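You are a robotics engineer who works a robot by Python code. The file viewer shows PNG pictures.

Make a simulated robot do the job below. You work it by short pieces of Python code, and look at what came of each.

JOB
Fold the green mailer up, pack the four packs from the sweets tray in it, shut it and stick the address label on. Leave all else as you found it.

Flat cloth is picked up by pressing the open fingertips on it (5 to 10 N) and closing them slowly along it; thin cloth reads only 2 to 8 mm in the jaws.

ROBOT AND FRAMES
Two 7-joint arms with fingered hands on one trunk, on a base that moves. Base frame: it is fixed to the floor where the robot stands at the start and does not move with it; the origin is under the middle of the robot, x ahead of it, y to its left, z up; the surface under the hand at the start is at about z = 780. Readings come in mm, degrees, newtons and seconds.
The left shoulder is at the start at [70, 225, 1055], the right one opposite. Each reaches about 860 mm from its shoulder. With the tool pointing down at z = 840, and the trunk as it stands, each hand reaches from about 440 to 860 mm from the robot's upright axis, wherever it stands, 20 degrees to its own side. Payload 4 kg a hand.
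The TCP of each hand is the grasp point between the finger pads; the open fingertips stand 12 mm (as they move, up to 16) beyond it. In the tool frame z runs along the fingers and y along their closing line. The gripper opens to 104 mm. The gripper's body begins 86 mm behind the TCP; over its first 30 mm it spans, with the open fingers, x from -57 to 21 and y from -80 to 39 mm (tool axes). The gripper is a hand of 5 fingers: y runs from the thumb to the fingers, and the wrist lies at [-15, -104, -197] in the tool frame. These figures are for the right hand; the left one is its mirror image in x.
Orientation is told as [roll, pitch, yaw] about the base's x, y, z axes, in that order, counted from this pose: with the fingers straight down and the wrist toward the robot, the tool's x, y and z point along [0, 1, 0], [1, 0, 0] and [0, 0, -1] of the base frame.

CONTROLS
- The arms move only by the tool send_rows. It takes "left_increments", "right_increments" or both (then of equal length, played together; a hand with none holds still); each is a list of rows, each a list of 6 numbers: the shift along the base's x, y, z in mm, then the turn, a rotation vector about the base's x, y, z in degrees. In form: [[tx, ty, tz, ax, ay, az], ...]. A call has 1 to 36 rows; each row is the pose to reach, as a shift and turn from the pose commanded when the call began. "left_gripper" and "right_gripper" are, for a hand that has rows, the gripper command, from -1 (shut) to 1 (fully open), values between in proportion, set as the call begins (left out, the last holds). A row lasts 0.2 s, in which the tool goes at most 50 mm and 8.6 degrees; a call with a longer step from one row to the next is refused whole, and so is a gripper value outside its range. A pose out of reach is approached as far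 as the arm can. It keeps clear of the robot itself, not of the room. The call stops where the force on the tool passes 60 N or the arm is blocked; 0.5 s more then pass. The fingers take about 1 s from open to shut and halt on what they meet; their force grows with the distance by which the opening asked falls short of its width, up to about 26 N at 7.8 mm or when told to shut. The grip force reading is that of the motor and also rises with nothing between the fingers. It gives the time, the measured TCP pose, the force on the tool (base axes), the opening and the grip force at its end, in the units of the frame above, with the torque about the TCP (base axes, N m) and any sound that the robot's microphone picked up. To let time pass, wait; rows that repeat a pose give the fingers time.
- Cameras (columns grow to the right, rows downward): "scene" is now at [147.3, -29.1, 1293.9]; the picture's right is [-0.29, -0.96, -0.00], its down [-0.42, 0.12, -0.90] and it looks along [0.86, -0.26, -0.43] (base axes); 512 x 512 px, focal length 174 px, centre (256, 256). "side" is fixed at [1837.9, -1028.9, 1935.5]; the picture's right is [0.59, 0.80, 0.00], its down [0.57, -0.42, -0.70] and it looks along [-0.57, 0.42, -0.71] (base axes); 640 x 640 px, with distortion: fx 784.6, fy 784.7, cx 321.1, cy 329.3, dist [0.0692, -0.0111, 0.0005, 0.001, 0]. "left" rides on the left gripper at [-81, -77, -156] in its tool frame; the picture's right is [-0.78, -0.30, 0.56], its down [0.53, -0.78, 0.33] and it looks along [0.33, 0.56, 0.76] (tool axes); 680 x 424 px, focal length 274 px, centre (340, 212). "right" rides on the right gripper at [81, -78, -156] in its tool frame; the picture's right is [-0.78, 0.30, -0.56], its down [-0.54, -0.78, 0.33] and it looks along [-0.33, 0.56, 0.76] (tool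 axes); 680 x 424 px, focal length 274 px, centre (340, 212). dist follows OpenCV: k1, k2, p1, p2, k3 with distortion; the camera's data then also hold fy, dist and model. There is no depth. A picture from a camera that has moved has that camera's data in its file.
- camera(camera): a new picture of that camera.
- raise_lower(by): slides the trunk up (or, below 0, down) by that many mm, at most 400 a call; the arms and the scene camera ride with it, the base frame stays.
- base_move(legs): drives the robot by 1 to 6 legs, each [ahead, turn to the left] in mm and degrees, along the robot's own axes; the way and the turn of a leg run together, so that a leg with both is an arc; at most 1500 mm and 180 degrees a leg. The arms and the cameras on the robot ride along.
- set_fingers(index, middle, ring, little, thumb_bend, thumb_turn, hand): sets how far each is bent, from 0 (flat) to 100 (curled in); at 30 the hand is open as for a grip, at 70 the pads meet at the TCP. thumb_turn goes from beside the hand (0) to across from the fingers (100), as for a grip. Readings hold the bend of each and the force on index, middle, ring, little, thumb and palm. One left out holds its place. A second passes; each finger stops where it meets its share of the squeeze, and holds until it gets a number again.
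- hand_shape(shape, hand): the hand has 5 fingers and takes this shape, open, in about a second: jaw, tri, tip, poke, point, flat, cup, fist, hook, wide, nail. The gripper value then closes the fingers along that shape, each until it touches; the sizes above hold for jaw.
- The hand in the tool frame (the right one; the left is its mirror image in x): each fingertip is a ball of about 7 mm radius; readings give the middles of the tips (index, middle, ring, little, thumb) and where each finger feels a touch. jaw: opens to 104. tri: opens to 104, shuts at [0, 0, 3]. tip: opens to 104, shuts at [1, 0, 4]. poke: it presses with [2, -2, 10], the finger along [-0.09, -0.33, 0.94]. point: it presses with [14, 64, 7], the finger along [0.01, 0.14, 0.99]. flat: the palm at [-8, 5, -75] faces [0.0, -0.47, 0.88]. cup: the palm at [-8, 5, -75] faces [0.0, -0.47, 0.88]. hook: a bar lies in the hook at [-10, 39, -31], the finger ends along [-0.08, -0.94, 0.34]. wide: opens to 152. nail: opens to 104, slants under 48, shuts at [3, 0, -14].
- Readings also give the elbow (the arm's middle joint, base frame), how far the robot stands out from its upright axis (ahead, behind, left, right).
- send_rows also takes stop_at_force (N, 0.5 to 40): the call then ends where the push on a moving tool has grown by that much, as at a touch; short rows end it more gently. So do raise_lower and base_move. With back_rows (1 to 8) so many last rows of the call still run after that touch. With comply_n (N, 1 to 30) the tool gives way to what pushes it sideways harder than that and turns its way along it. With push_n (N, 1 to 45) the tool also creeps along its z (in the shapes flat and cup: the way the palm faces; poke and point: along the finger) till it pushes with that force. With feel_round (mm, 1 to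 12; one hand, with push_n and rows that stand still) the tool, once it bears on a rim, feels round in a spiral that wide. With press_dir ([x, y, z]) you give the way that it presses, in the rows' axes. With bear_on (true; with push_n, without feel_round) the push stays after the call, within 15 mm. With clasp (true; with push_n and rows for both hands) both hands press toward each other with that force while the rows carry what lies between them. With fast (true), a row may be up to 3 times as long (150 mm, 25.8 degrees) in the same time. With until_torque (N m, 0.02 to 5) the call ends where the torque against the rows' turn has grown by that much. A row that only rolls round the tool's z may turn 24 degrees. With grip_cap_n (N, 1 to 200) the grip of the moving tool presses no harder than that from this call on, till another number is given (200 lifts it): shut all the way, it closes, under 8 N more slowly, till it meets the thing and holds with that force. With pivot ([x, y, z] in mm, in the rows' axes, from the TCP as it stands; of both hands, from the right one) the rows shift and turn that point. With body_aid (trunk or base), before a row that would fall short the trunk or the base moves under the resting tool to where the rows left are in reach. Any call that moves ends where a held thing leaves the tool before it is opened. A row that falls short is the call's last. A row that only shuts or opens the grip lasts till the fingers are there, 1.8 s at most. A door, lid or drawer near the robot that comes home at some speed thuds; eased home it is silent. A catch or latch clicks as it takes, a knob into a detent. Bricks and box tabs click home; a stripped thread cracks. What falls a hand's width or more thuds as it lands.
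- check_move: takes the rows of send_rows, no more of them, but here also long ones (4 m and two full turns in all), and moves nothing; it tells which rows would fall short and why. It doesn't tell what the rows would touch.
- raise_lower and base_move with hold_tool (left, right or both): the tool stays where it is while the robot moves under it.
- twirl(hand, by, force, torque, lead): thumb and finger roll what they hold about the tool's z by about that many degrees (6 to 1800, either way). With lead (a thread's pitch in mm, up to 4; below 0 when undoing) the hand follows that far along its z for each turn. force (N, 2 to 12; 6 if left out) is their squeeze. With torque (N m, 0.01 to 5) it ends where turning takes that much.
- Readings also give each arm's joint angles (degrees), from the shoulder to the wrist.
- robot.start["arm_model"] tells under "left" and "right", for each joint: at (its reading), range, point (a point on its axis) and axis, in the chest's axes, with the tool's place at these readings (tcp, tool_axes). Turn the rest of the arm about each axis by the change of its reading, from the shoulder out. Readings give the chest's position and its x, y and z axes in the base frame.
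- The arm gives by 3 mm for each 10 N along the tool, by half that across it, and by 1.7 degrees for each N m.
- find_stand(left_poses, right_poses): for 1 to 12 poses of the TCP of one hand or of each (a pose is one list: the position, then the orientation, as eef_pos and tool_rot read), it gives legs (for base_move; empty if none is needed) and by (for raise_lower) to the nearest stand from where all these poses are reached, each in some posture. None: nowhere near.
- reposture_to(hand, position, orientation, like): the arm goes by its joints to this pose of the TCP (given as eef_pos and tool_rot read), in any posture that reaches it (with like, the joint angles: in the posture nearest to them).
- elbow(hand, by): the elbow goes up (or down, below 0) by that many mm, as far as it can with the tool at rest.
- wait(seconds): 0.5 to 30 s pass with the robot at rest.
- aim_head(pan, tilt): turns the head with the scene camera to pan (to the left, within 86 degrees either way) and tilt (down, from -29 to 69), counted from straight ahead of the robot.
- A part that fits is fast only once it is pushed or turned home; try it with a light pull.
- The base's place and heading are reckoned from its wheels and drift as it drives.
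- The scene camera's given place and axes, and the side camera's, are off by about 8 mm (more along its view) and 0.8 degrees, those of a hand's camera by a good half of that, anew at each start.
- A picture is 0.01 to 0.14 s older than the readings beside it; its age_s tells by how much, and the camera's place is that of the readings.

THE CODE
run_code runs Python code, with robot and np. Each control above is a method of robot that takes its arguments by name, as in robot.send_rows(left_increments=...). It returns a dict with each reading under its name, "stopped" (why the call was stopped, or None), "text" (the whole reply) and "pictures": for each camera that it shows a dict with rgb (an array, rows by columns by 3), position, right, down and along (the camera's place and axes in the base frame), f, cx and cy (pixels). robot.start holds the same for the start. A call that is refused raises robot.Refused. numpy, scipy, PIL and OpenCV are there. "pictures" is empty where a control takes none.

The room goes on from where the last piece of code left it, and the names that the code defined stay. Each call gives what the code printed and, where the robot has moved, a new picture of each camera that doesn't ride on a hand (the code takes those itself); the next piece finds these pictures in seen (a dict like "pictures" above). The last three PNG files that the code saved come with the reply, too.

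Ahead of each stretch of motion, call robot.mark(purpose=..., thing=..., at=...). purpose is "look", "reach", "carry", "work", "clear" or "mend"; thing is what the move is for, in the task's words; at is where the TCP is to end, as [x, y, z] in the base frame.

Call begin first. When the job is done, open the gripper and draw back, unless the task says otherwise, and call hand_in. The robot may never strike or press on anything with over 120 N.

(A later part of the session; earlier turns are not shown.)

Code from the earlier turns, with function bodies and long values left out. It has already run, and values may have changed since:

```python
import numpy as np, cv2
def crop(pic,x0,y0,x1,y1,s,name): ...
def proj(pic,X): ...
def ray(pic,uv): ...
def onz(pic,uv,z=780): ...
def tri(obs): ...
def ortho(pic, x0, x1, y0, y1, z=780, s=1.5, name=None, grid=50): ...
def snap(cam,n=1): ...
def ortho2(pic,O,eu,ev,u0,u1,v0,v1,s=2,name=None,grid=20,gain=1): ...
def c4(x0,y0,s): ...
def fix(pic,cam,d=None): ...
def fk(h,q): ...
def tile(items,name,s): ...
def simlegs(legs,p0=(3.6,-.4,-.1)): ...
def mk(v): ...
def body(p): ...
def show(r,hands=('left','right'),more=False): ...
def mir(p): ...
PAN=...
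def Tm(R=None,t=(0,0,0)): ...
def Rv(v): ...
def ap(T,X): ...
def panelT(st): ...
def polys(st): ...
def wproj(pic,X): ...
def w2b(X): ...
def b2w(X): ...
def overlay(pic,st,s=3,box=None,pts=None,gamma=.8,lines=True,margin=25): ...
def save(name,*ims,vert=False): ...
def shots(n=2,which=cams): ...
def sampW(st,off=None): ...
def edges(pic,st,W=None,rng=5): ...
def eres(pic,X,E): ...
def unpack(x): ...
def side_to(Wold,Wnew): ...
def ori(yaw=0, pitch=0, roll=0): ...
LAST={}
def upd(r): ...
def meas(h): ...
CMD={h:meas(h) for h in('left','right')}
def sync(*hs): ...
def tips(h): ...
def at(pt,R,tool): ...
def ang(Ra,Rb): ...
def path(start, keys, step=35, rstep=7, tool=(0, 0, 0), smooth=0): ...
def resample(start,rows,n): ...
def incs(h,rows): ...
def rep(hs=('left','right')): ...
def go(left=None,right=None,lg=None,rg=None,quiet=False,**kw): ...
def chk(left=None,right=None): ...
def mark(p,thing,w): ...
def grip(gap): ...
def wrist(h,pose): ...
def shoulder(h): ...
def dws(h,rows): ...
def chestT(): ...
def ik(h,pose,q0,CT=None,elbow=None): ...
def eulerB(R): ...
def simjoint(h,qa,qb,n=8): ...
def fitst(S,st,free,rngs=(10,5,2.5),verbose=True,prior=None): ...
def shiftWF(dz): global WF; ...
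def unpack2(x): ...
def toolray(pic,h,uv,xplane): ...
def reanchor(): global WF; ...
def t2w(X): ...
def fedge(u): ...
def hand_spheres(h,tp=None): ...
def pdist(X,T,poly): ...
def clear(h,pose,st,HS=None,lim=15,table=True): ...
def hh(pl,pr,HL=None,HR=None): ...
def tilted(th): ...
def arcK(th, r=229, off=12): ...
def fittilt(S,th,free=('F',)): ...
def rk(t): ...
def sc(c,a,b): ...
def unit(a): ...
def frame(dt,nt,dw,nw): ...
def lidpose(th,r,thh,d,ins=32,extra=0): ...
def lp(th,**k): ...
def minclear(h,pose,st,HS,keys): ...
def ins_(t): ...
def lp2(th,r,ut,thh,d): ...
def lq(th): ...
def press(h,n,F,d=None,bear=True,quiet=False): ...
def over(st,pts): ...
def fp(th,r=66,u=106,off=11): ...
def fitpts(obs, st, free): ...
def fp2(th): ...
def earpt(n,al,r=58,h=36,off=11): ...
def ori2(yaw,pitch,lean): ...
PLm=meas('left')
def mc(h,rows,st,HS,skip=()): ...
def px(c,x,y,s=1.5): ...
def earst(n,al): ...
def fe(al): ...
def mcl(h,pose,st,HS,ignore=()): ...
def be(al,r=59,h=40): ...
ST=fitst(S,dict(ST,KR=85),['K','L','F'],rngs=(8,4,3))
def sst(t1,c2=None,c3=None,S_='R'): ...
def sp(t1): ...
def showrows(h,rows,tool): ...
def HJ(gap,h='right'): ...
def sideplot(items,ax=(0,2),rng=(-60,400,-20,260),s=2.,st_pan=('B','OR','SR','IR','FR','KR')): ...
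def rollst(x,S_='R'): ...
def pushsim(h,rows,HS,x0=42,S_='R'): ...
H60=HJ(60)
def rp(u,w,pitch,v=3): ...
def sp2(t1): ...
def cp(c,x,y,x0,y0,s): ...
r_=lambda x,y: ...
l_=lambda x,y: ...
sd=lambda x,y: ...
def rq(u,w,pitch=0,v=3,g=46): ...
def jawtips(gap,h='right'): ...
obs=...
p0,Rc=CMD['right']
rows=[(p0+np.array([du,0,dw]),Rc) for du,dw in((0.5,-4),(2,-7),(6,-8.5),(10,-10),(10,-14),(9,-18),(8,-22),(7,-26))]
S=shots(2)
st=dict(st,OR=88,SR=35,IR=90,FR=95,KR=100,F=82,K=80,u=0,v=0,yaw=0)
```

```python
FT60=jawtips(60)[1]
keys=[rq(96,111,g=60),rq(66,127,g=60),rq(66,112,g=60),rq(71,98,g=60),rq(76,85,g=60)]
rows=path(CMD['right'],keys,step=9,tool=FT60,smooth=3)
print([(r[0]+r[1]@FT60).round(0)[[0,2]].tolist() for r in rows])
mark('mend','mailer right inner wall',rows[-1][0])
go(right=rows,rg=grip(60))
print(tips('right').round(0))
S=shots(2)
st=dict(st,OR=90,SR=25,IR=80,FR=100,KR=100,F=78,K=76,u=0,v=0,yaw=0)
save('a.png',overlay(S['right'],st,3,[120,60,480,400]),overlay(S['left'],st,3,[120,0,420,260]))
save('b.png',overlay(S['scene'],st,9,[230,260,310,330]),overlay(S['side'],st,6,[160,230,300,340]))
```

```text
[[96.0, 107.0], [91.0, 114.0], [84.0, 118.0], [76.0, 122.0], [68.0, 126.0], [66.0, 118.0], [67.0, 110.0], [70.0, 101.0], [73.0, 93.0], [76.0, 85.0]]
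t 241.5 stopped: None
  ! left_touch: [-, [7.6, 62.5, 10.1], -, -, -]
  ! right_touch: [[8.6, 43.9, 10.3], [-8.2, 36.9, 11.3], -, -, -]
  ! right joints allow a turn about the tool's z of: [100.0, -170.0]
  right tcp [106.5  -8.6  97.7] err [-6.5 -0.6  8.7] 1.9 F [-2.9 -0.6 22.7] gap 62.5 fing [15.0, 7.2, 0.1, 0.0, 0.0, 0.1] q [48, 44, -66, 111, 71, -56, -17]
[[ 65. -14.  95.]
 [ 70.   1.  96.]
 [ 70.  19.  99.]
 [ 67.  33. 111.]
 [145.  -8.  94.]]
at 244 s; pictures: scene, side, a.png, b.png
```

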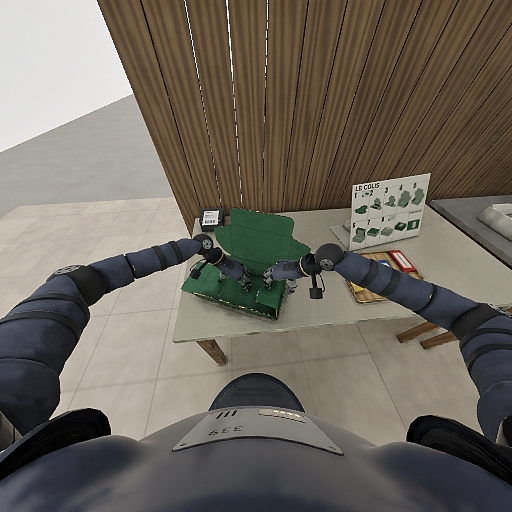

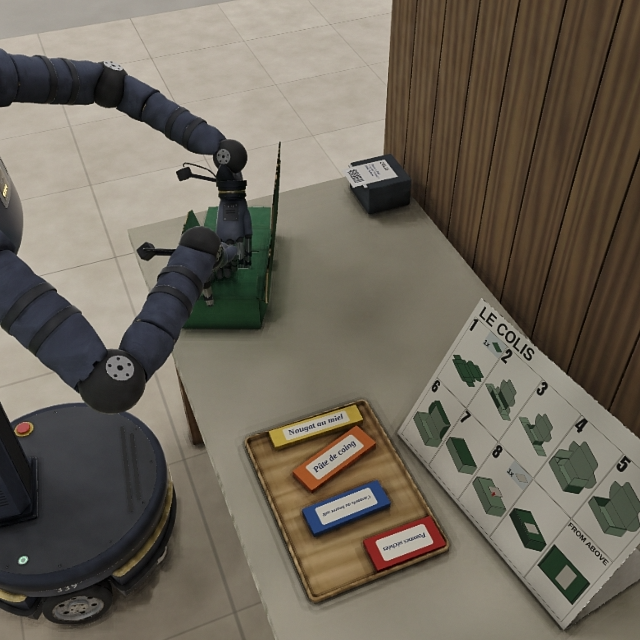

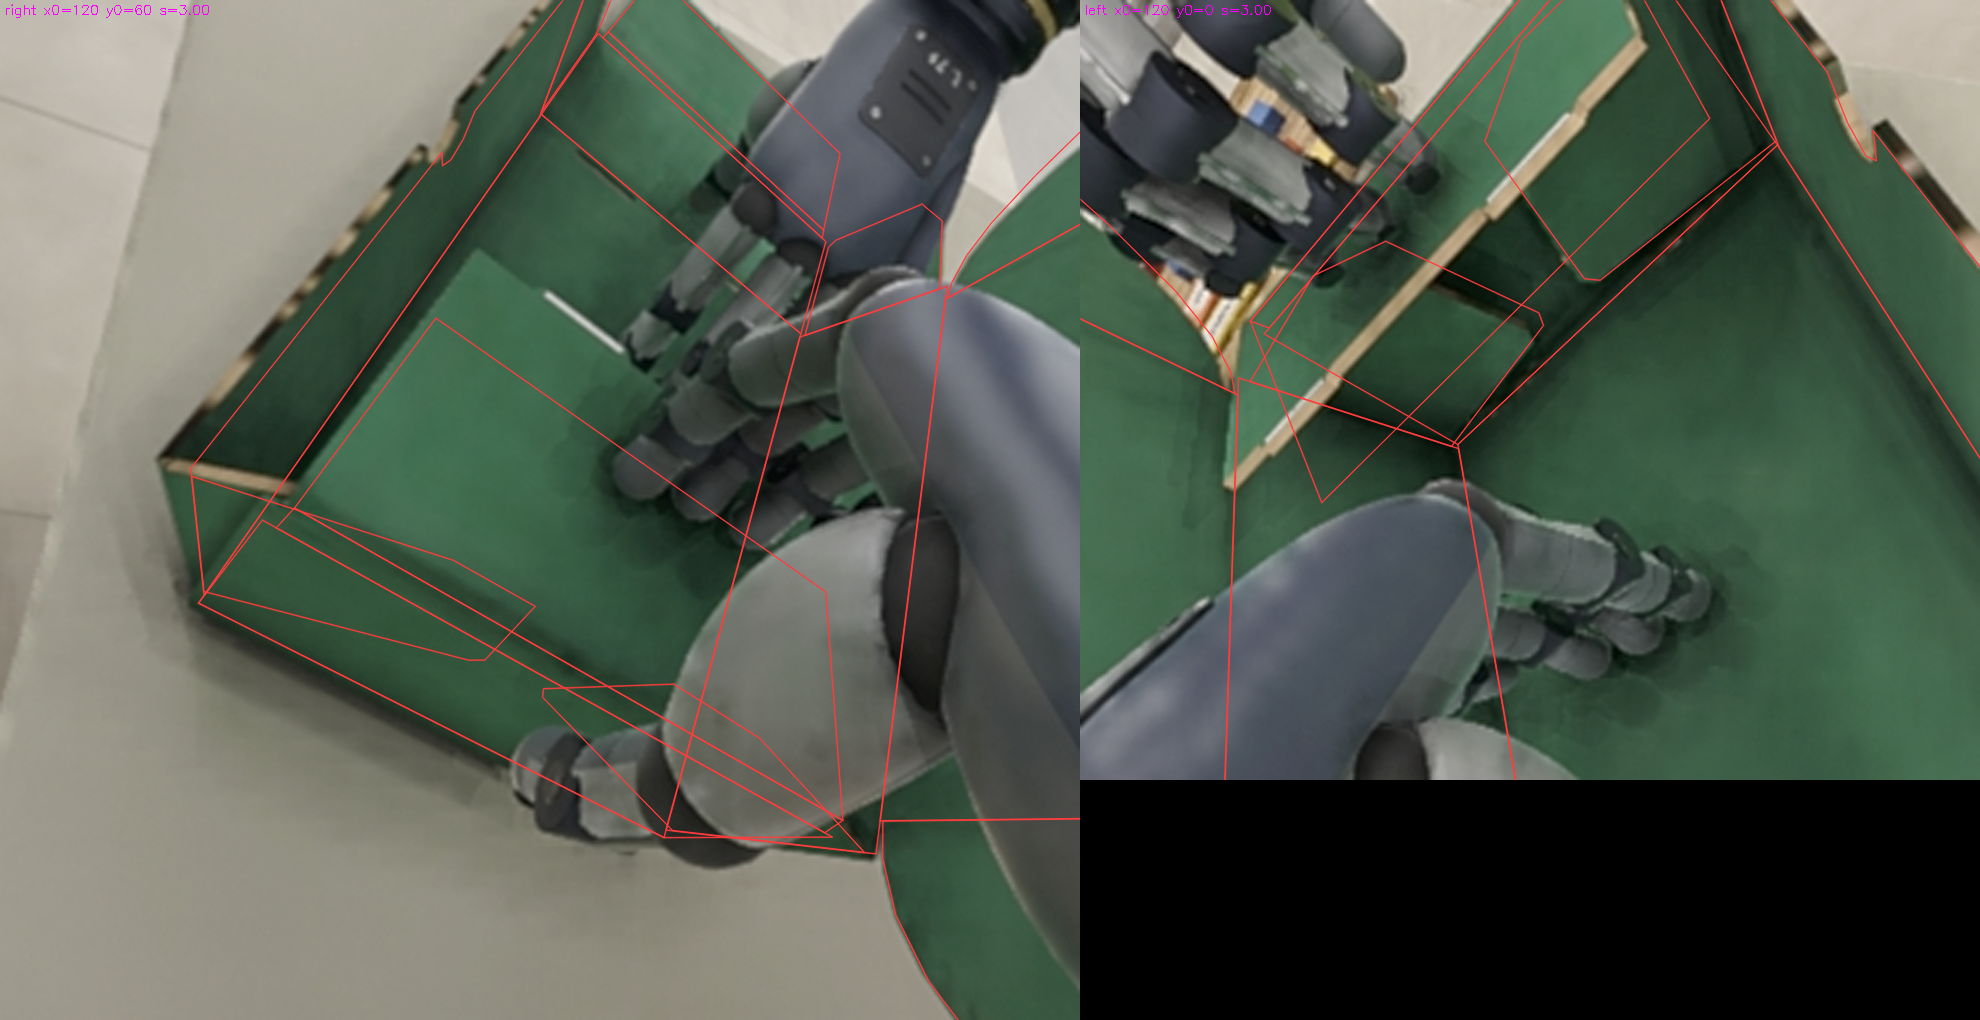

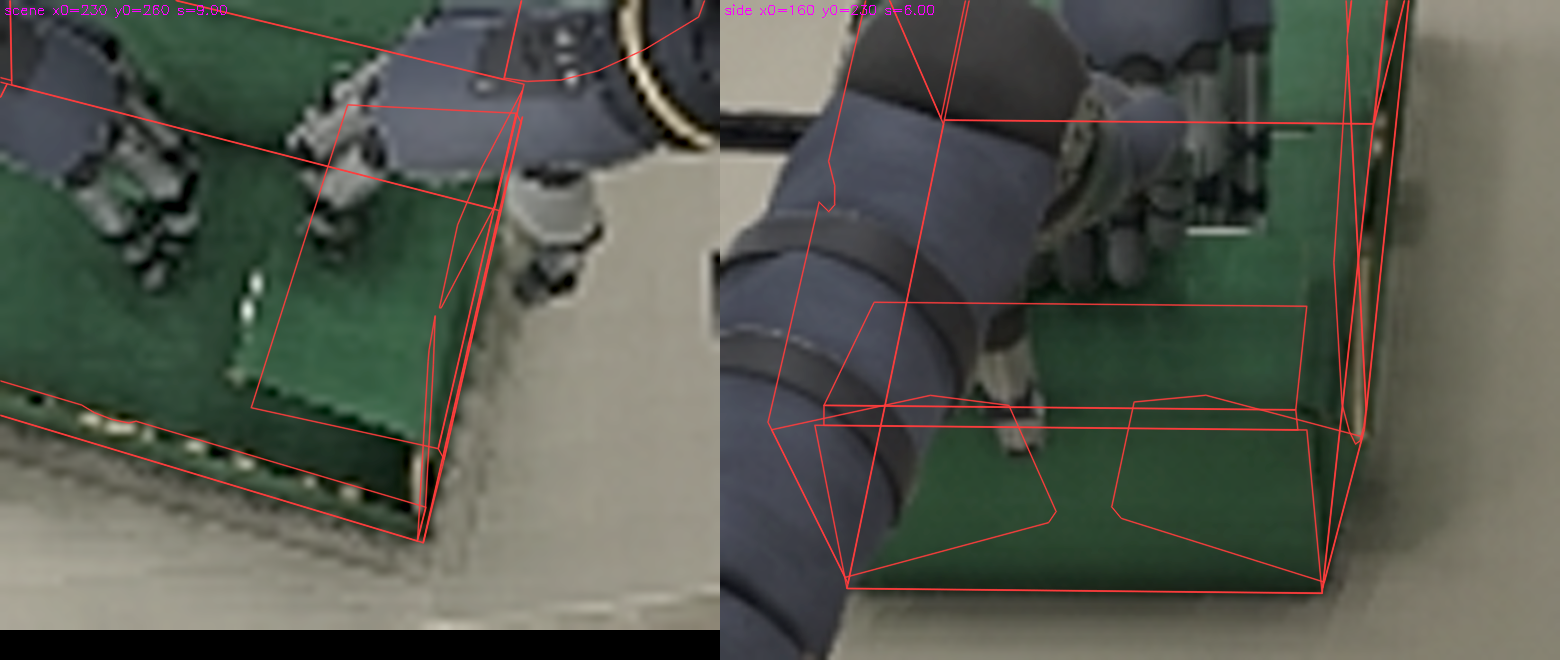

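```python
obs=[(*r_(160,458),'F',(123,-160,-3)),(*r_(474,250),'IR',(285.5,-75,-3)),(*r_(194,604),'OR',(125.5,-82,-3)),
(*l_(1230,487),'IR',(285.5,75)),(*l_(1644,42),'IR',(285.5,-75)),(*l_(1596,287),'FR',(198,-87)),(*l_(1534,335),'KR',(200,89)),(*l_(1880,125),'F',(-11,-160)),(*r_(420,148),'F',(11,-160)),(*sd(1358,436),'K',(123,160)),(*sd(1303,237),'IR',(285.5,75,-3))]
stJ=fitpts(obs,dict(st,OR=95,SR=15,IR=70,FR=100,KR=105,F=76,K=76),['OR','IR','FR','KR','F','K'])
STU=dict(ST,F=88,K=88,L=12.5,FR=91,KR=91,OR=89,SR=30,IR=60)
STK=dict(STU,K=76)
def vb(yaw,pitch,lean,gap,w=60,v=94.5,ut=136.5):
    R=ori2(yaw,pitch,lean);t=jawtips(gap)@R.T
    return (np.array([ut-t[4,0],v-t[0,1],w-t[0,2]]),R)
res=[]
for gap in (60,75,90):
  HS=HJ(gap)
  for yaw in (0,10,20,30):
    for pitch in (-20,-10,0,10):
      for lean in (50,60,70):
        q=vb(yaw,pitch,lean,gap);t=q[0]+jawtips(gap)@q[1].T
        if not(95<t[0,0]<114 and 35<t[4,2]<70):continue
        X=q[0]+HS[1]@q[1].T;T=panelT(STU)
        dl=min((pdist(X,T[k],PAN[k][3])-HS[2]).min() for k in('DR','L'))
        T2_=panelT(STK);X2=X+[0,16,0];dl2=min((pdist(X2,T2_[k],PAN[k][3])-HS[2]).min() for k in('DR','L'))
        res.append((round(min(dl,dl2)),gap,yaw,pitch,lean,round(dl),round((X[:,2]-HS[2]).min()),t[0].round(0).tolist(),t[4].round(0).tolist(),wrist('right',q).round(0).tolist()))
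for r in sorted(res,reverse=True)[:25]:print(r)
```

```text
{'OR': 93.6, 'IR': 69.2, 'FR': 106.5, 'KR': 108.7, 'F': 76.9, 'K': 75.3} res [ 2.5 -0.2  4.   0.7 -0.9  2.8  1.9 -1.6  1.1 -0.7  0.6 -0.6  1.1 -0.
  3.2 -1.6  3.7 -0.6  2.2 -0.9 -0.   0.1]
(12, 75, 10, -10, 70, 14, 14, [104.0, 94.0, 60.0], [136.0, 10.0, 60.0], [337.0, 22.0, 117.0])
(12, 75, 0, -20, 70, 14, 14, [105.0, 94.0, 60.0], [136.0, 10.0, 65.0], [336.0, 23.0, 122.0])
(12, 60, 30, 10, 70, 14, 14, [108.0, 94.0, 60.0], [136.0, 26.0, 50.0], [341.0, 29.0, 99.0])
(12, 60, 30, 0, 70, 14, 14, [96.0, 94.0, 60.0], [136.0, 31.0, 55.0], [336.0, 70.0, 109.0])
(12, 60, 20, 0, 70, 14, 14, [108.0, 94.0, 60.0], [136.0, 25.0, 55.0], [340.0, 29.0, 109.0])
(12, 60, 20, -10, 70, 14, 14, [97.0, 94.0, 60.0], [136.0, 30.0, 59.0], [335.0, 70.0, 116.0])
(12, 60, 20, -10, 60, 14, 21, [97.0, 94.0, 60.0], [136.0, 30.0, 62.0], [323.0, 66.0, 153.0])
(12, 60, 10, -10, 70, 14, 14, [109.0, 94.0, 60.0], [136.0, 25.0, 59.0], [339.0, 29.0, 116.0])
(12, 60, 10, -20, 70, 14, 14, [98.0, 94.0, 60.0], [136.0, 30.0, 63.0], [335.0, 71.0, 121.0])
(12, 60, 10, -20, 60, 14, 20, [99.0, 94.0, 60.0], [136.0, 30.0, 68.0], [322.0, 69.0, 160.0])
(12, 60, 0, -20, 70, 14, 14, [109.0, 94.0, 60.0], [136.0, 24.0, 63.0], [339.0, 31.0, 121.0])
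(12, 60, 0, -20, 60, 14, 20, [110.0, 94.0, 60.0], [136.0, 24.0, 68.0], [326.0, 31.0, 160.0])
(11, 90, 0, -20, 70, 13, 14, [100.0, 94.0, 60.0], [136.0, -4.0, 67.0], [334.0, 16.0, 123.0])
(11, 75, 30, 10, 70, 13, 14, [102.0, 94.0, 60.0], [136.0, 12.0, 49.0], [338.0, 22.0, 99.0])
(11, 75, 20, 0, 70, 14, 14, [103.0, 94.0, 60.0], [136.0, 11.0, 55.0], [337.0, 22.0, 109.0])
(11, 60, 30, 10, 60, 13, 21, [106.0, 94.0, 60.0], [136.0, 27.0, 49.0], [332.0, 24.0, 128.0])
(11, 60, 30, 0, 60, 14, 21, [96.0, 94.0, 60.0], [136.0, 31.0, 55.0], [326.0, 64.0, 142.0])
(11, 60, 20, 0, 60, 13, 21, [107.0, 94.0, 60.0], [136.0, 25.0, 55.0], [328.0, 25.0, 142.0])
(11, 60, 10, -10, 60, 13, 21, [109.0, 94.0, 60.0], [136.0, 25.0, 62.0], [326.0, 27.0, 153.0])
(10, 90, 20, 0, 70, 11, 14, [98.0, 94.0, 60.0], [136.0, -3.0, 55.0], [335.0, 15.0, 109.0])
(10, 90, 10, -10, 70, 12, 14, [99.0, 94.0, 60.0], [136.0, -4.0, 61.0], [334.0, 15.0, 117.0])
(9, 90, 30, 10, 70, 11, 14, [97.0, 94.0, 60.0], [136.0, -2.0, 48.0], [336.0, 15.0, 98.0])
(7, 75, 10, -10, 60, 13, 21, [104.0, 94.0, 60.0], [136.0, 10.0, 63.0], [324.0, 20.0, 153.0])
(6, 75, 30, 10, 60, 12, 21, [100.0, 94.0, 60.0], [136.0, 13.0, 47.0], [329.0, 17.0, 128.0])
(6, 75, 20, 0, 60, 12, 21, [102.0, 94.0, 60.0], [136.0, 11.0, 55.0], [326.0, 18.0, 142.0])
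at 244 s; pictures: none, as the robot has not moved
```

```python
def rst(ab,base=None,t1=90):
    st=dict(STU if base is None else base);ph=ab-t1;c2=max(16,ph-135,(ph-165)*4);st.update(OR=t1,SR=c2,IR=ph-c2);return st
HLo=HJ(104,'left');IXL=jawtips(104,'left')[0];THL=jawtips(104,'left')[4]
def lq2(u,w,wt,lean,yaw=-12,vt=-95.):
    # left hand: index centre at (u,.,w), thumb centre at (.,vt,wt)
    from scipy.optimize import brentq
    p=brentq(lambda p:(ori2(yaw,p,-lean)@(IXL-THL))[2]-(w-wt),-40,50);R=ori2(yaw,p,-lean);i,t=R@IXL,R@THL
    return (np.array([u-i[0],vt-t[1],w-i[2]]),R)
def absof(pose,HS,a0=140):
    X=pose[0]+HS[1]@pose[1].T;a=a0
    while a<272:
        d=pdist(X,panelT(rst(a))['IR'],PAN['IR'][3])-HS[2]
        if d.min()>0:break
        a+=1
    i=d.argmin();loc=ap(np.linalg.inv(panelT(rst(a))['IR']),X[i]);return a,str(HS[0][i]),int(loc[0]-210)
VB=vb(20,-5,62,60)
LK_=[lq2(72,116,68,14),lq2(72,100,66,16),lq2(72,82,58,20),lq2(77,62,48,24),lq2(87,47,38,28),lq2(99,39,32,30),lq2(108,37,30,30)]
a=140
for q in LK_:
    a,n,r=absof(q,HLo,a);t=q[0]+jawtips(104,'left')@q[1].T
    print(a,n,r,'ix',t[0].round(0),'th',t[4].round(0),{k:v for k,v in clear('left',q,rst(a),HLo,10).items() if k[1]!='IR'},hh(q,VB,HLo,H60),dws('left',[q]))
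hold=rq(102,102,12,g=60)
print(hh(LK_[0],hold,HLo,H60),hh(LK_[1],hold,HLo,H60),clear('right',hold,rst(160,STK,94),H60))
save('a.png',sideplot([([(LK_[0],HLo),(hold,H60)],rst(160)),([(LK_[3],HLo)],rst(220)),([(LK_[6],HLo),(VB,H60)],rst(268))],s=2.2,rng=(-100,400,-20,300)))
save('b.png',sideplot([([(LK_[0],HLo)],rst(160)),([(LK_[6],HLo),(VB,H60)],rst(268))],ax=(0,1),s=2,rng=(-150,400,-250,200),st_pan=None))
```

```text
169 middle_tip 70 ix [ 72.  13. 116.] th [ 55. -95.  68.] {('thumb_tip', 'F'): 0, ('thumb', 'F'): 8} (72, 'index_tip', 'thumb_tip') [340]
183 middle_tip 66 ix [ 72.  17. 100.] th [ 52. -95.  66.] {('thumb_tip', 'F'): 0, ('thumb', 'F'): 5} (61, 'index_tip', 'thumb_tip') [351]
199 middle_tip 67 ix [72. 20. 82.] th [ 50. -95.  58.] {('thumb_tip', 'F'): 1, ('thumb', 'F'): 2} (52, 'index_tip', 'thumb_tip') [367]
220 index_tip 51 ix [77. 21. 62.] th [ 52. -95.  48.] {('thumb', 'F'): -3, ('thumb_tip', 'F'): 1} (42, 'index_tip', 'thumb_tip') [388]
239 index_tip 53 ix [87. 21. 47.] th [ 60. -95.  38.] {('thumb', 'F'): -7, ('thumb_tip', 'F'): 1} (33, 'index_tip', 'thumb_tip') [406]
256 index_tip 51 ix [99. 21. 39.] th [ 71. -95.  32.] {('thumb', 'F'): -13, ('thumb_tip', 'F'): 1} (24, 'index_tip', 'thumb_tip') [416]
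268 index_tip 48 ix [108.  21.  37.] th [ 80. -95.  30.] {('thumb', 'F'): -14, ('thumb_tip', 'F'): 1, ('index_tip', 'KR'): 7} (17, 'index_tip', 'thumb_tip') [418]
(7, 'index_tip', 'ring') (12, 'index_tip', 'ring') {('middle_tip', 'IR'): -5, ('index_tip', 'IR'): -4, ('ring_tip', 'IR'): -1, ('middle', 'IR'): 11, ('middle_tip', 'SR'): 12, ('ring', 'IR'): 12, ('index_tip', 'SR'): 13, ('ring_tip', 'SR'): 15, ('little_tip', 'IR'): 15}
at 244 s; pictures: a.png, b.png
```

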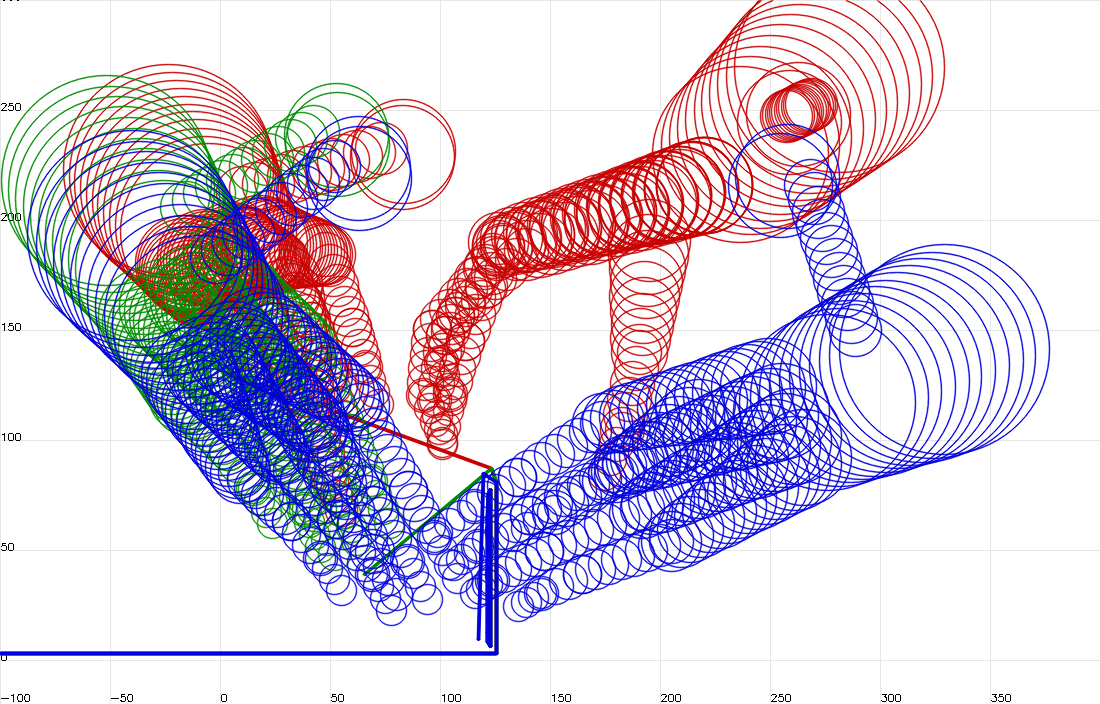

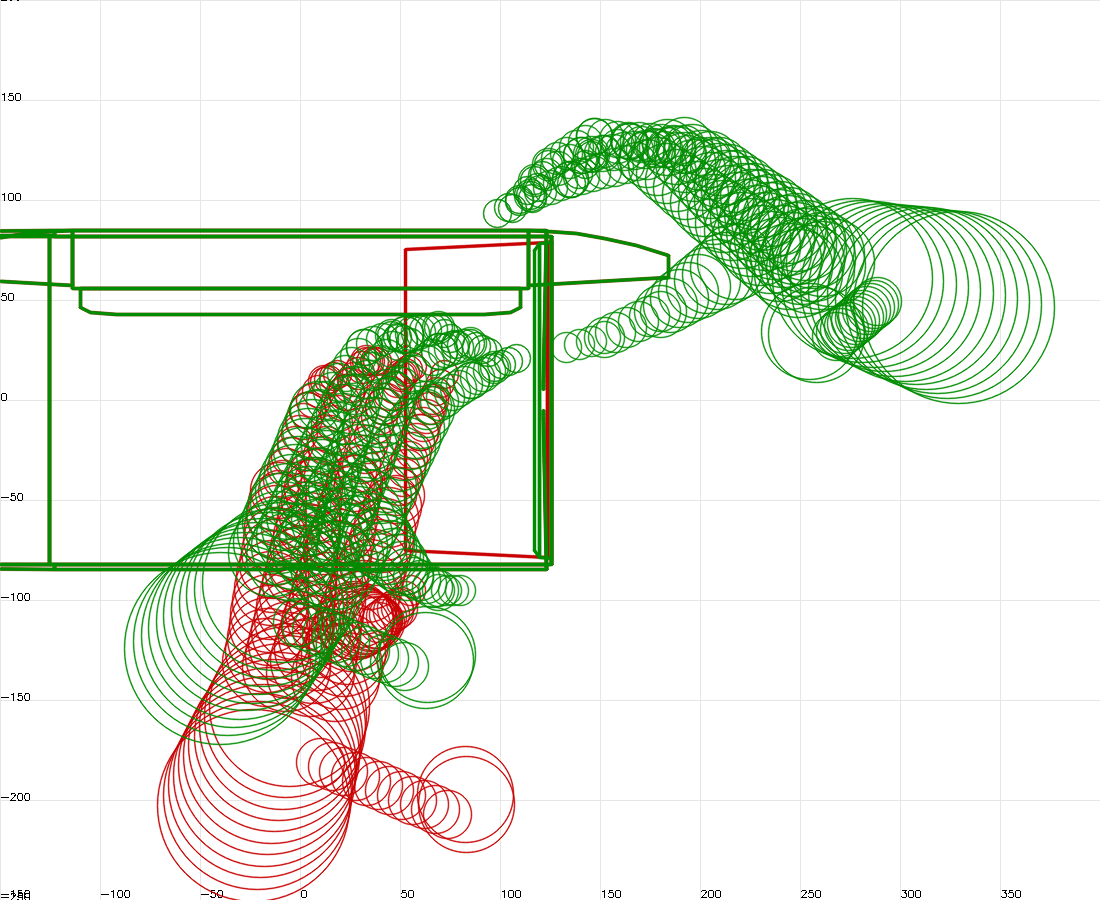

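```python
from scipy.optimize import brentq
GL=82;HLg=HJ(GL,'left');TL=jawtips(GL,'left')
def lq3(u,w,wt,lean,yaw=-12,F=87):
    p=brentq(lambda p:(ori2(yaw,p,-lean)@(TL[0]-TL[4]))[2]-(w-wt),-40,60);R=ori2(yaw,p,-lean);i,t=R@TL[0],R@TL[4]
    T=panelT(dict(STU,F=F))['F'];m=np.char.startswith(HLg[0],'thumb')
    for vt in np.arange(-130,-85,.25):
        pos=np.array([u-i[0],vt-t[1],w-i[2]])
        if (pdist(pos+HLg[1][m]@R.T,T,PAN['F'][3])-HLg[2][m]).min()<=0:break
    return (pos,R)
LK_=[lq3(74,114,68,14),lq3(74,99,65,16),lq3(74,82,58,20),lq3(77,62,50,24),lq3(87,47,42,28),lq3(99,39,38,30),lq3(108,37,36,30)]
GR=84;HRg=HJ(GR);VB=vb(20,0,68,GR)
print((VB[0]+jawtips(GR)@VB[1].T).round(0),clear('right',VB,rst(260),HRg,14))
a=140
for q in LK_:
    a,n,r=absof(q,HLg,a);t=q[0]+TL@q[1].T
    print(a,n,r,'ix',t[0].round(0),'th',t[4].round(0),{k:v for k,v in clear('left',q,rst(a),HLg,10).items() if k[1]!='IR'},hh(q,VB,HLg,HRg),dws('left',[q]))
hold=rq(104,104,14,g=60,v=10)
print(hh(LK_[0],hold,HLg,H60),hh(LK_[1],hold,HLg,H60))
pre0=(lq3(70,124,78,14,F=72)[0],LK_[0][1]);print((pre0[0]+TL@pre0[1].T).round(0),hh(pre0,hold,HLg,H60))
sync('left');Lh=CMD['left']
LP=path(Lh,[(Lh[0]+[-5,-10,70],ori(-80,0)),(np.array([-25,-50,150.]),ori2(-45,20,-8)),(pre0[0]+[-8,-6,28],pre0[1]),pre0],step=40,smooth=25)
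for q in LP:print(q[0].round(0),mcl('left',q,rst(163,dict(STK,F=76),94),HLg),hh(q,hold,HLg,H60),dws('left',[q]))
```

```text
[[100.  94.  60.]
 [105.  96.  44.]
 [114. 101.  30.]
 [135. 106.  23.]
 [136.   3.  55.]] {('thumb_tip', 'OR'): 0, ('index_tip', 'K'): 1, ('middle_tip', 'K'): 3, ('thumb_tip', 'KR'): 5, ('thumb_tip', 'FR'): 7, ('ring_tip', 'K'): 8, ('index', 'K'): 9, ('index', 'KR'): 11, ('ring_tip', 'KR'): 12, ('index', 'L'): 12, ('index_tip', 'KR'): 13, ('index_tip', 'L'): 13, ('index', 'DR'): 13, ('thumb_tip', 'IR'): 13, ('middle_tip', 'IR'): 13, ('index_tip', 'DR'): 14, ('index', 'OR'): 14}
170 middle_tip 68 ix [ 74. -11. 114.] th [ 61. -96.  68.] {('thumb_tip', 'F'): 1} (72, 'index_tip', 'thumb_tip') [334]
184 middle_tip 64 ix [74. -6. 99.] th [ 59. -96.  65.] {('thumb_tip', 'F'): 1} (62, 'index_tip', 'thumb_tip') [341]
199 middle_tip 65 ix [74. -3. 82.] th [ 57. -95.  58.] {('thumb_tip', 'F'): 1, ('thumb', 'F'): 10} (53, 'index_tip', 'thumb_tip') [356]
220 index_tip 51 ix [77. -1. 62.] th [ 56. -95.  50.] {('thumb_tip', 'F'): 1, ('thumb', 'F'): 6} (45, 'index_tip', 'thumb_tip') [379]
239 index_tip 53 ix [87. -1. 47.] th [ 63. -94.  42.] {('thumb', 'F'): 1, ('thumb_tip', 'F'): 1} (35, 'index_tip', 'thumb_tip') [400]
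256 index_tip 51 ix [99. -7. 39.] th [  73. -100.   38.] {('thumb', 'F'): 1, ('thumb_tip', 'F'): 7} (27, 'index_tip', 'thumb_tip') [407]
268 index_tip 48 ix [108.  -8.  37.] th [  82. -102.   36.] {('thumb', 'F'): 1, ('index_tip', 'FR'): 7, ('thumb_tip', 'F'): 8} (20, 'index_tip', 'thumb_tip') [408]
(17, 'index_tip', 'index_tip') (15, 'index_tip', 'index_tip')
[[  70.  -32.  124.]
 [  54.  -28.  119.]
 [  37.  -25.  119.]
 [  17.  -31.  129.]
 [  57. -116.   78.]] (29, 'index_tip', 'index')
[-77.  -2.  54.] (39.5, 'middle_tip', 'B') (100, 'ring', 'ring') [505]
[-75.  -9.  86.] (46.6, 'palm', 'L') (101, 'ring', 'ring') [482]
[-68. -15. 100.] (51.5, 'little', 'L') (99, 'middle', 'ring') [463]
[-60. -22. 110.] (50.6, 'index_tip', 'IR') (95, 'middle', 'ring') [444]
[-51. -29. 120.] (46.1, 'index_tip', 'IR') (93, 'index_tip', 'middle') [424]
[-43. -36. 129.] (45.2, 'thumb_tip', 'F') (89, 'index_tip', 'middle') [404]
[-34. -43. 139.] (44.3, 'thumb_tip', 'F') (86, 'index_tip', 'middle') [383]
[-24. -49. 145.] (43.5, 'thumb_tip', 'F') (82, 'index_tip', 'middle') [361]
[-12. -55. 146.] (40.3, 'thumb_tip', 'F') (76, 'index_tip', 'middle') [340]
[  2. -61. 143.] (34.8, 'thumb_tip', 'F') (68, 'index_tip', 'middle') [322]
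[ 16. -66. 140.] (31.7, 'thumb_tip', 'F') (60, 'index_tip', 'middle') [307]
[ 30. -71. 136.] (27.1, 'thumb_tip', 'F') (54, 'index_tip', 'index') [295]
[ 45. -76. 130.] (22.7, 'thumb_tip', 'F') (45, 'index_tip', 'index') [291]
[ 60. -74. 103.] (2.3, 'middle_tip', 'IR') (29, 'index_tip', 'index') [313]
at 244 s; pictures: none, as the robot has not moved
```

```python
CMD['left']=(np.array([-81.3,1.0,10.9]),PLm[1]);print(ang(PLm[1],meas('left')[1]),PLm[0])
Lh=CMD['left']
up0=(pre0[0]+[-2,-3,14],pre0[1])
LP=path(Lh,[(Lh[0]+[0,-10,75],ori(-80,0)),(np.array([-15,-52,150.]),ori2(-42,22,-8)),up0],step=40,smooth=25)
RP=path(CMD['right'],[rq(72,104,2,g=60),rq(82,110,6,g=60,v=6),hold],step=12,tool=FT60,smooth=4)
print(len(LP),len(RP),[mcl('left',q,rst(160,dict(STK,F=76),94),HLg)[0] for q in LP])
RP=RP+[RP[-1]]*(len(LP)-len(RP))
mark('mend','mailer front wall and right inner wall',up0[0])
go(left=LP,right=RP,lg=grip(GL))
print(tips('left').round(0),tips('right').round(0))
S=shots(1)
st=rst(160,dict(STK,F=76,K=74,FR=100,KR=104),93)
save('a.png',overlay(S['scene'],st,800),overlay(S['side'],st,800))
save('b.png',overlay(S['left'],st,1.3,[0,0,680,424]),overlay(S['right'],st,1.3,[0,0,680,424]))
```

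```text
0.48660978679199035 [-72.87645318   3.01373796  16.97623111]
13 5 [35.4, 48.7, 53.5, 50.7, 43.7, 40.9, 41.1, 40.9, 36.8, 28.6, 20.8, 15.2, 11.2]
t 248.0 stopped: None
  ! right_touch: [[10.3, 38.6, 11.8], [-8.2, 37.2, 12.2], -, -, -]
  ! left joints allow a turn about the tool's z of: [210.0, -80.0]
  ! right joints allow a turn about the tool's z of: [120.0, -170.0]
  left tcp [ 59.5 -75.8 109.6] err [ 1.5  1.2 -7.2] 3.1 F [-0.2  0.2 -0.3] gap 80.8 fing [0.1, 0.0, 0.0, 0.0, 0.0, 0.0] q [13, 36, -59, 131, -10, -52, 59]
  right tcp [141.3   1.5  94.5] err [ 0.4  2.5 -4.5] 0.7 F [ 0.7 -0.3  1.2] gap 61.0 fing [0.3, 1.5, 0.0, 0.1, 0.0, 0.0] q [40, 54, -61, 112, 86, -42, -36]
[[  70.  -32.  128.]
 [  55.  -29.  124.]
 [  39.  -26.  124.]
 [  20.  -28.  133.]
 [  56. -118.   86.]] [[105.  -4.  99.]
 [105.  13. 100.]
 [105.  29. 103.]
 [105.  43. 115.]
 [178.   2.  83.]]
at 248 s; pictures: scene, side, a.png, b.png
```

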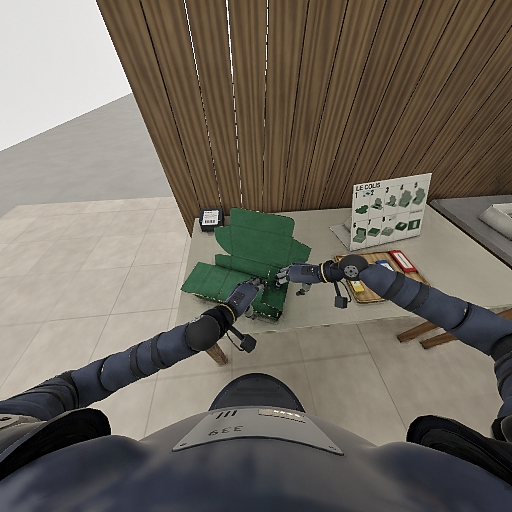

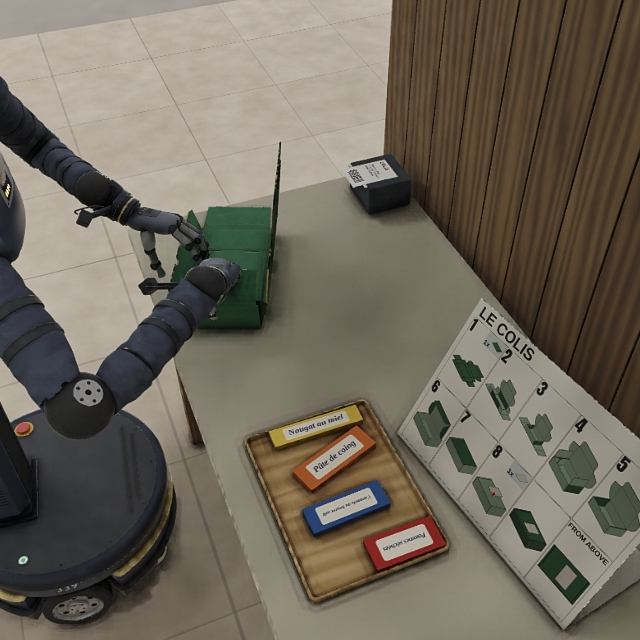

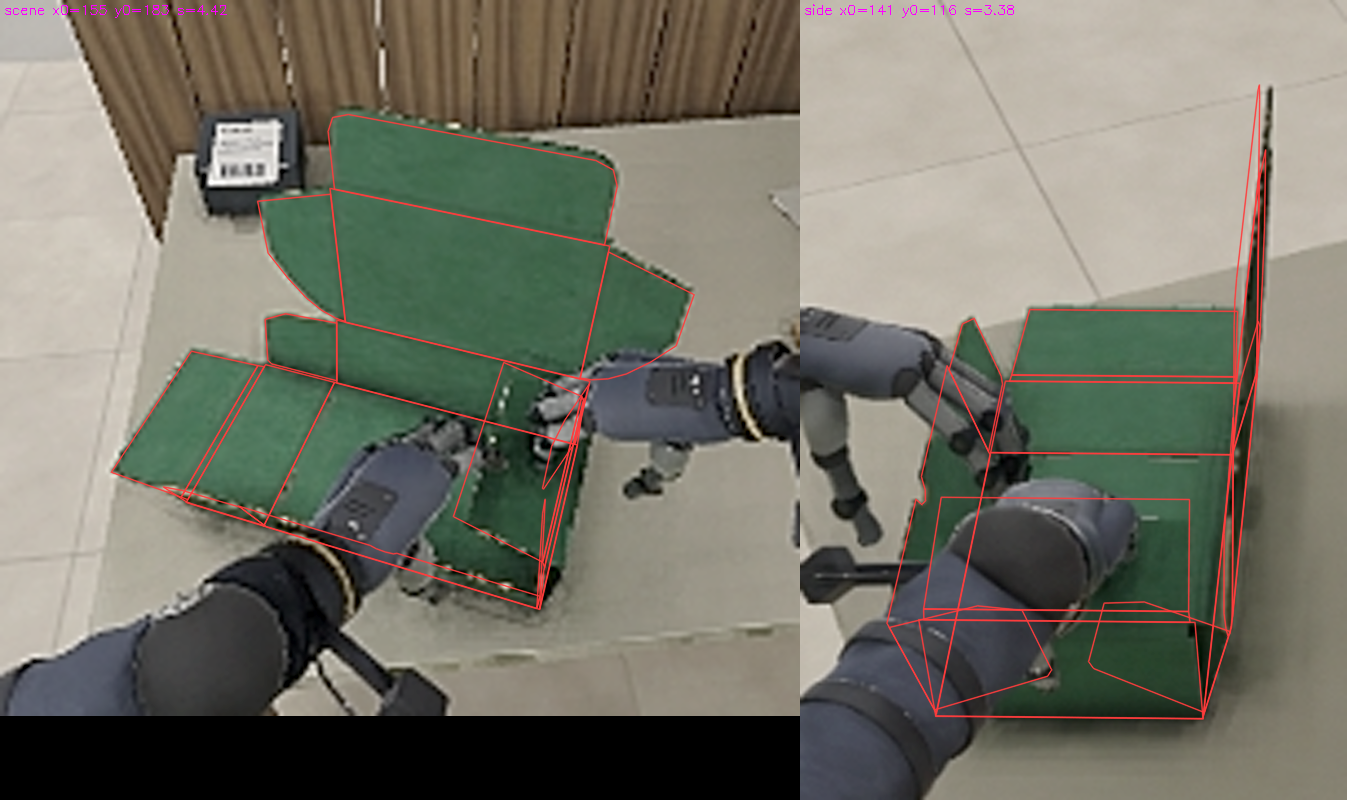

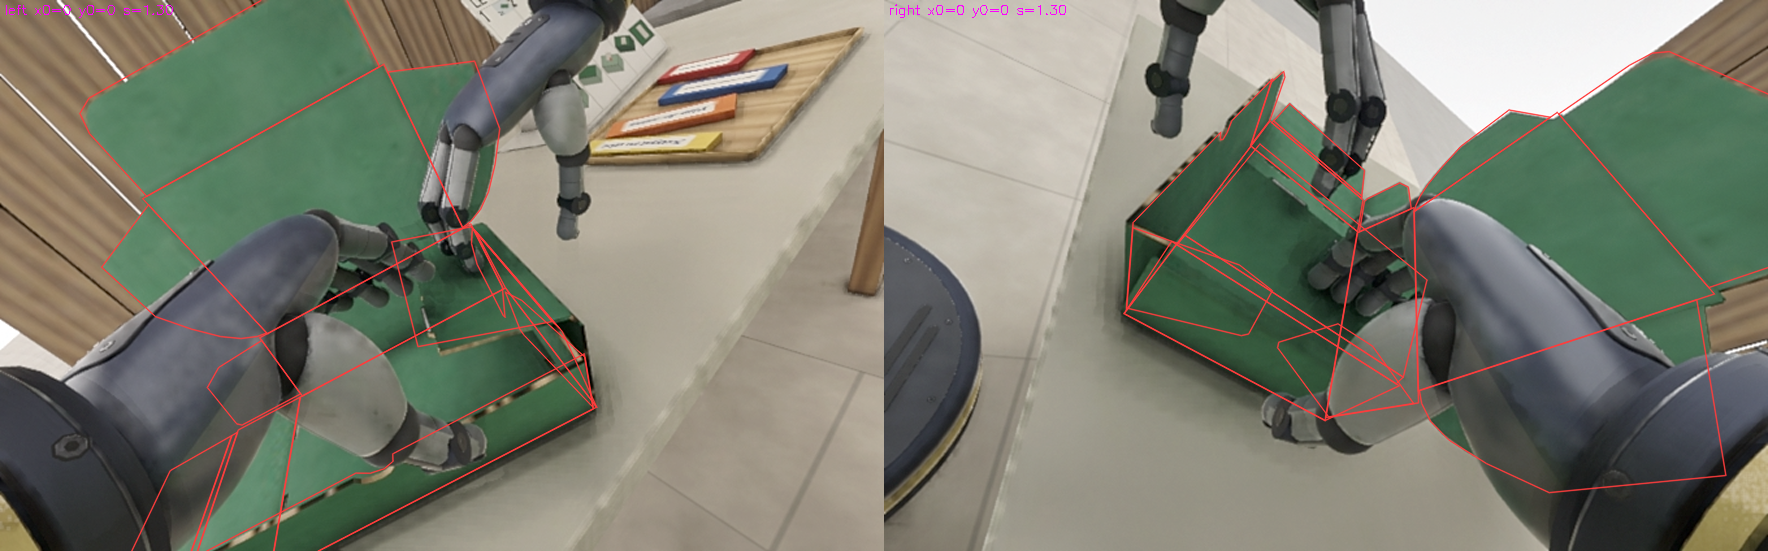

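```python
sync()
S=shots(2)
save('a.png',overlay(S['left'],st,4,[290,150,480,330],lines=False),overlay(S['right'],st,4,[170,110,360,290],lines=False))
```

```text
at 248 s; pictures: a.png
```

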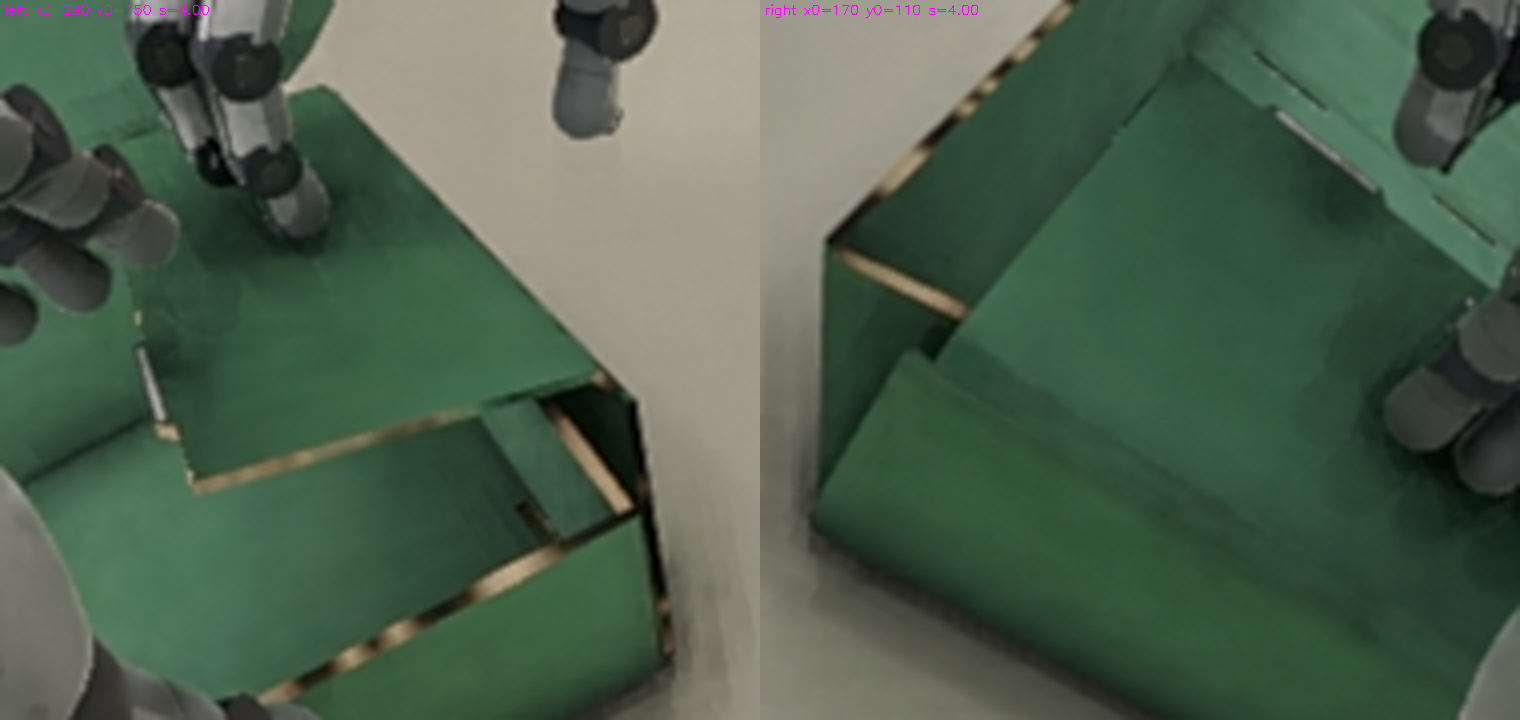

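```python
l_=lambda x,y:cp('left',x,y,290,150,4);r_=lambda x,y:cp('right',x-760,y,170,110,4)
obs=[(*l_(196,486),'IR',(285.5,-75)),(*l_(600,375),'IR',(210,-78.5)),(*l_(636,400),'OR',(203,-82)),(*l_(668,662),'OR',(125.5,-82)),(*l_(640,512),'F',(123,-160)),(*l_(325,87),'IR',(210,78.5,-3)),
(*r_(828,240),'F',(123,-160,-3)),(*r_(912,350),'OR',(203,-82,-3)),(*r_(1183,57),'IR',(285.5,-75,-3)),(*r_(811,522),'OR',(125.5,-82,-3))]
st=fitpts(obs,dict(st),['OR','SR','IR','F','u','v','yaw'])
for k,v in polys(st).items():
    if k in('OR','SR','IR'):print(k,v.round(0).tolist())
print(wproj(S['left'],tips('right')[[0,4]]).round(1),[(x/4+290,y/4+150) for x,y in((298,208),(585,108))])
print(wproj(S['right'],tips('left')[[0,4]]).round(1),[((x-760)/4+170,y/4+110) for x,y in((1432,135),)])
```

```text
{'OR': 82.9, 'SR': 36.3, 'IR': 50.5, 'F': 76.3, 'u': -2.0, 'v': -1.4, 'yaw': -0.1} res [-0.8  2.3 -1.4 -2.9  0.5 -1.9  2.1 -0.7 -1.5 -1.8 -1.1 -2.9 -0.3 -4.4
 -1.2  1.4  1.8 -1.6 -1.1  0.3]
OR [[123.0, -84.0, 3.0], [133.0, -84.0, 80.0], [133.0, 80.0, 80.0], [124.0, 80.0, 3.0]]
SR [[133.0, -81.0, 80.0], [130.0, -80.0, 86.0], [130.0, 77.0, 86.0], [133.0, 77.0, 80.0]]
IR [[130.0, -80.0, 86.0], [55.0, -76.0, 99.0], [56.0, 74.0, 99.0], [130.0, 77.0, 86.0]]
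[[368.9 200.5]
 [439.2 175.3]] [(364.5, 202.0), (436.25, 177.0)]
[[338.1 147.1]
 [221.  101.4]] [(338.0, 143.75)]
at 248 s; pictures: none, as the robot has not moved
```

```python
L1=lq3(78,108,66,14,F=87)
Ldown=(L1[0]+[-2,-19,9],L1[1])
LP=path(CMD['left'],[Ldown,(L1[0]+[0,-2,5],L1[1]),L1],step=10,smooth=3)
for q in LP:print((q[0]+TL@q[1].T)[[0,1,4]].round(0).tolist(),mcl('left',q,st,HLg),hh(q,meas('right'),HLg,H60))
st1=dict(rst(174,dict(STU,K=74,KR=95),88),F=87)
VBpre=(VB[0]+[6,20,0],VB[1])
RP=path(CMD['right'],[(CMD['right'][0]+[50,0,16],ori(80,18)),(np.array([205,40,80.]),ori2(40,12,48)),(VB[0]+[58,22,0],VB[1]),VBpre],step=35,smooth=14)
for q in RP:print((q[0]+jawtips(GR)@q[1].T)[[0,4]].round(0).tolist(),mcl('right',q,st1,HRg),hh(L1,q,HLg,HRg),dws('right',[q]),round((q[0]+HRg[1]@q[1].T)[:,2].min()))
r=robot.check_move(right_increments=incs('right',RP+[VB]));print(r['text'])
r=robot.check_move(left_increments=incs('left',LP+LK_[1:]));print(r['text'])
```

```text
[[74.0, -30.0, 121.0], [58.0, -26.0, 116.0], [60.0, -116.0, 79.0]] (3.9, 'thumb_tip', 'F') (26, 'index_tip', 'index')
[[77.0, -24.0, 116.0], [61.0, -20.0, 111.0], [63.0, -110.0, 74.0]] (-1.2, 'thumb_tip', 'F') (20, 'index_tip', 'index')
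[[78.0, -15.0, 114.0], [62.0, -11.0, 109.0], [64.0, -102.0, 72.0]] (-8.9, 'thumb_tip', 'F') (16, 'index_tip', 'index_tip')
[[78.0, -9.0, 108.0], [62.0, -5.0, 103.0], [64.0, -96.0, 66.0]] (-8.6, 'thumb_tip', 'F') (13, 'index_tip', 'index_tip')
[[123.0, 1.0, 115.0], [219.0, -3.0, 88.0]] (16.5, 'middle_tip', 'IR') (33, 'index_tip', 'index_tip') [374] 88
[[144.0, 8.0, 121.0], [237.0, -7.0, 91.0]] (28.5, 'index_tip', 'IR') (55, 'index_tip', 'index_tip') [367] 91
[[147.0, 16.0, 120.0], [238.0, -7.0, 87.0]] (28.3, 'index_tip', 'IR') (60, 'index_tip', 'index_tip') [377] 87
[[150.0, 25.0, 117.0], [237.0, -7.0, 83.0]] (21.1, 'little', 'DR') (66, 'index_tip', 'index_tip') [386] 83
[[153.0, 34.0, 114.0], [237.0, -8.0, 80.0]] (13.6, 'little', 'DR') (72, 'index_tip', 'index_tip') [395] 80
[[156.0, 43.0, 110.0], [236.0, -8.0, 78.0]] (12.4, 'ring', 'DR') (80, 'index_tip', 'index_tip') [404] 78
[[160.0, 51.0, 106.0], [234.0, -7.0, 76.0]] (11.2, 'ring', 'DR') (88, 'index_tip', 'index_tip') [412] 76
[[164.0, 60.0, 102.0], [233.0, -6.0, 74.0]] (17.8, 'ring', 'DR') (96, 'index_tip', 'index_tip') [420] 74
[[169.0, 68.0, 97.0], [231.0, -5.0, 73.0]] (20.5, 'middle', 'DR') (105, 'index_tip', 'index_tip') [427] 73
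[[173.0, 75.0, 91.0], [229.0, -4.0, 72.0]] (22.0, 'index', 'DR') (114, 'index_tip', 'index_tip') [434] 69
[[171.0, 86.0, 84.0], [222.0, 2.0, 68.0]] (19.9, 'index', 'DR') (121, 'index_tip', 'index_tip') [447] 58
[[166.0, 97.0, 75.0], [212.0, 10.0, 63.0]] (19.5, 'index_tip', 'DR') (128, 'index_tip', 'index_tip') [464] 45
[[161.0, 109.0, 67.0], [202.0, 18.0, 58.0]] (22.2, 'index_tip', 'DR') (121, 'index_tip', 'thumb_tip') [481] 32
[[140.0, 116.0, 60.0], [177.0, 24.0, 55.0]] (14.3, 'index_tip', 'K') (102, 'index_tip', 'thumb_tip') [492] 23
[[106.0, 115.0, 60.0], [142.0, 23.0, 55.0]] (4.7, 'thumb_tip', 'OR') (74, 'index_tip', 'thumb_tip') [491] 23
every row is in reach
right fingertips at the last pose, as now bent (base frame): [[818.0, -471.0, 841.0], [824.0, -473.0, 825.0], [833.0, -476.0, 811.0], [850.0, -478.0, 802.0], [798.0, -543.0, 836.0]]
every row is in reach
left fingertips at the last pose, as now bent (base frame): [[766.0, -547.0, 817.0], [757.0, -536.0, 808.0], [747.0, -523.0, 804.0], [734.0, -507.0, 809.0], [688.0, -605.0, 816.0]]
at 248 s; pictures: scene, side
```

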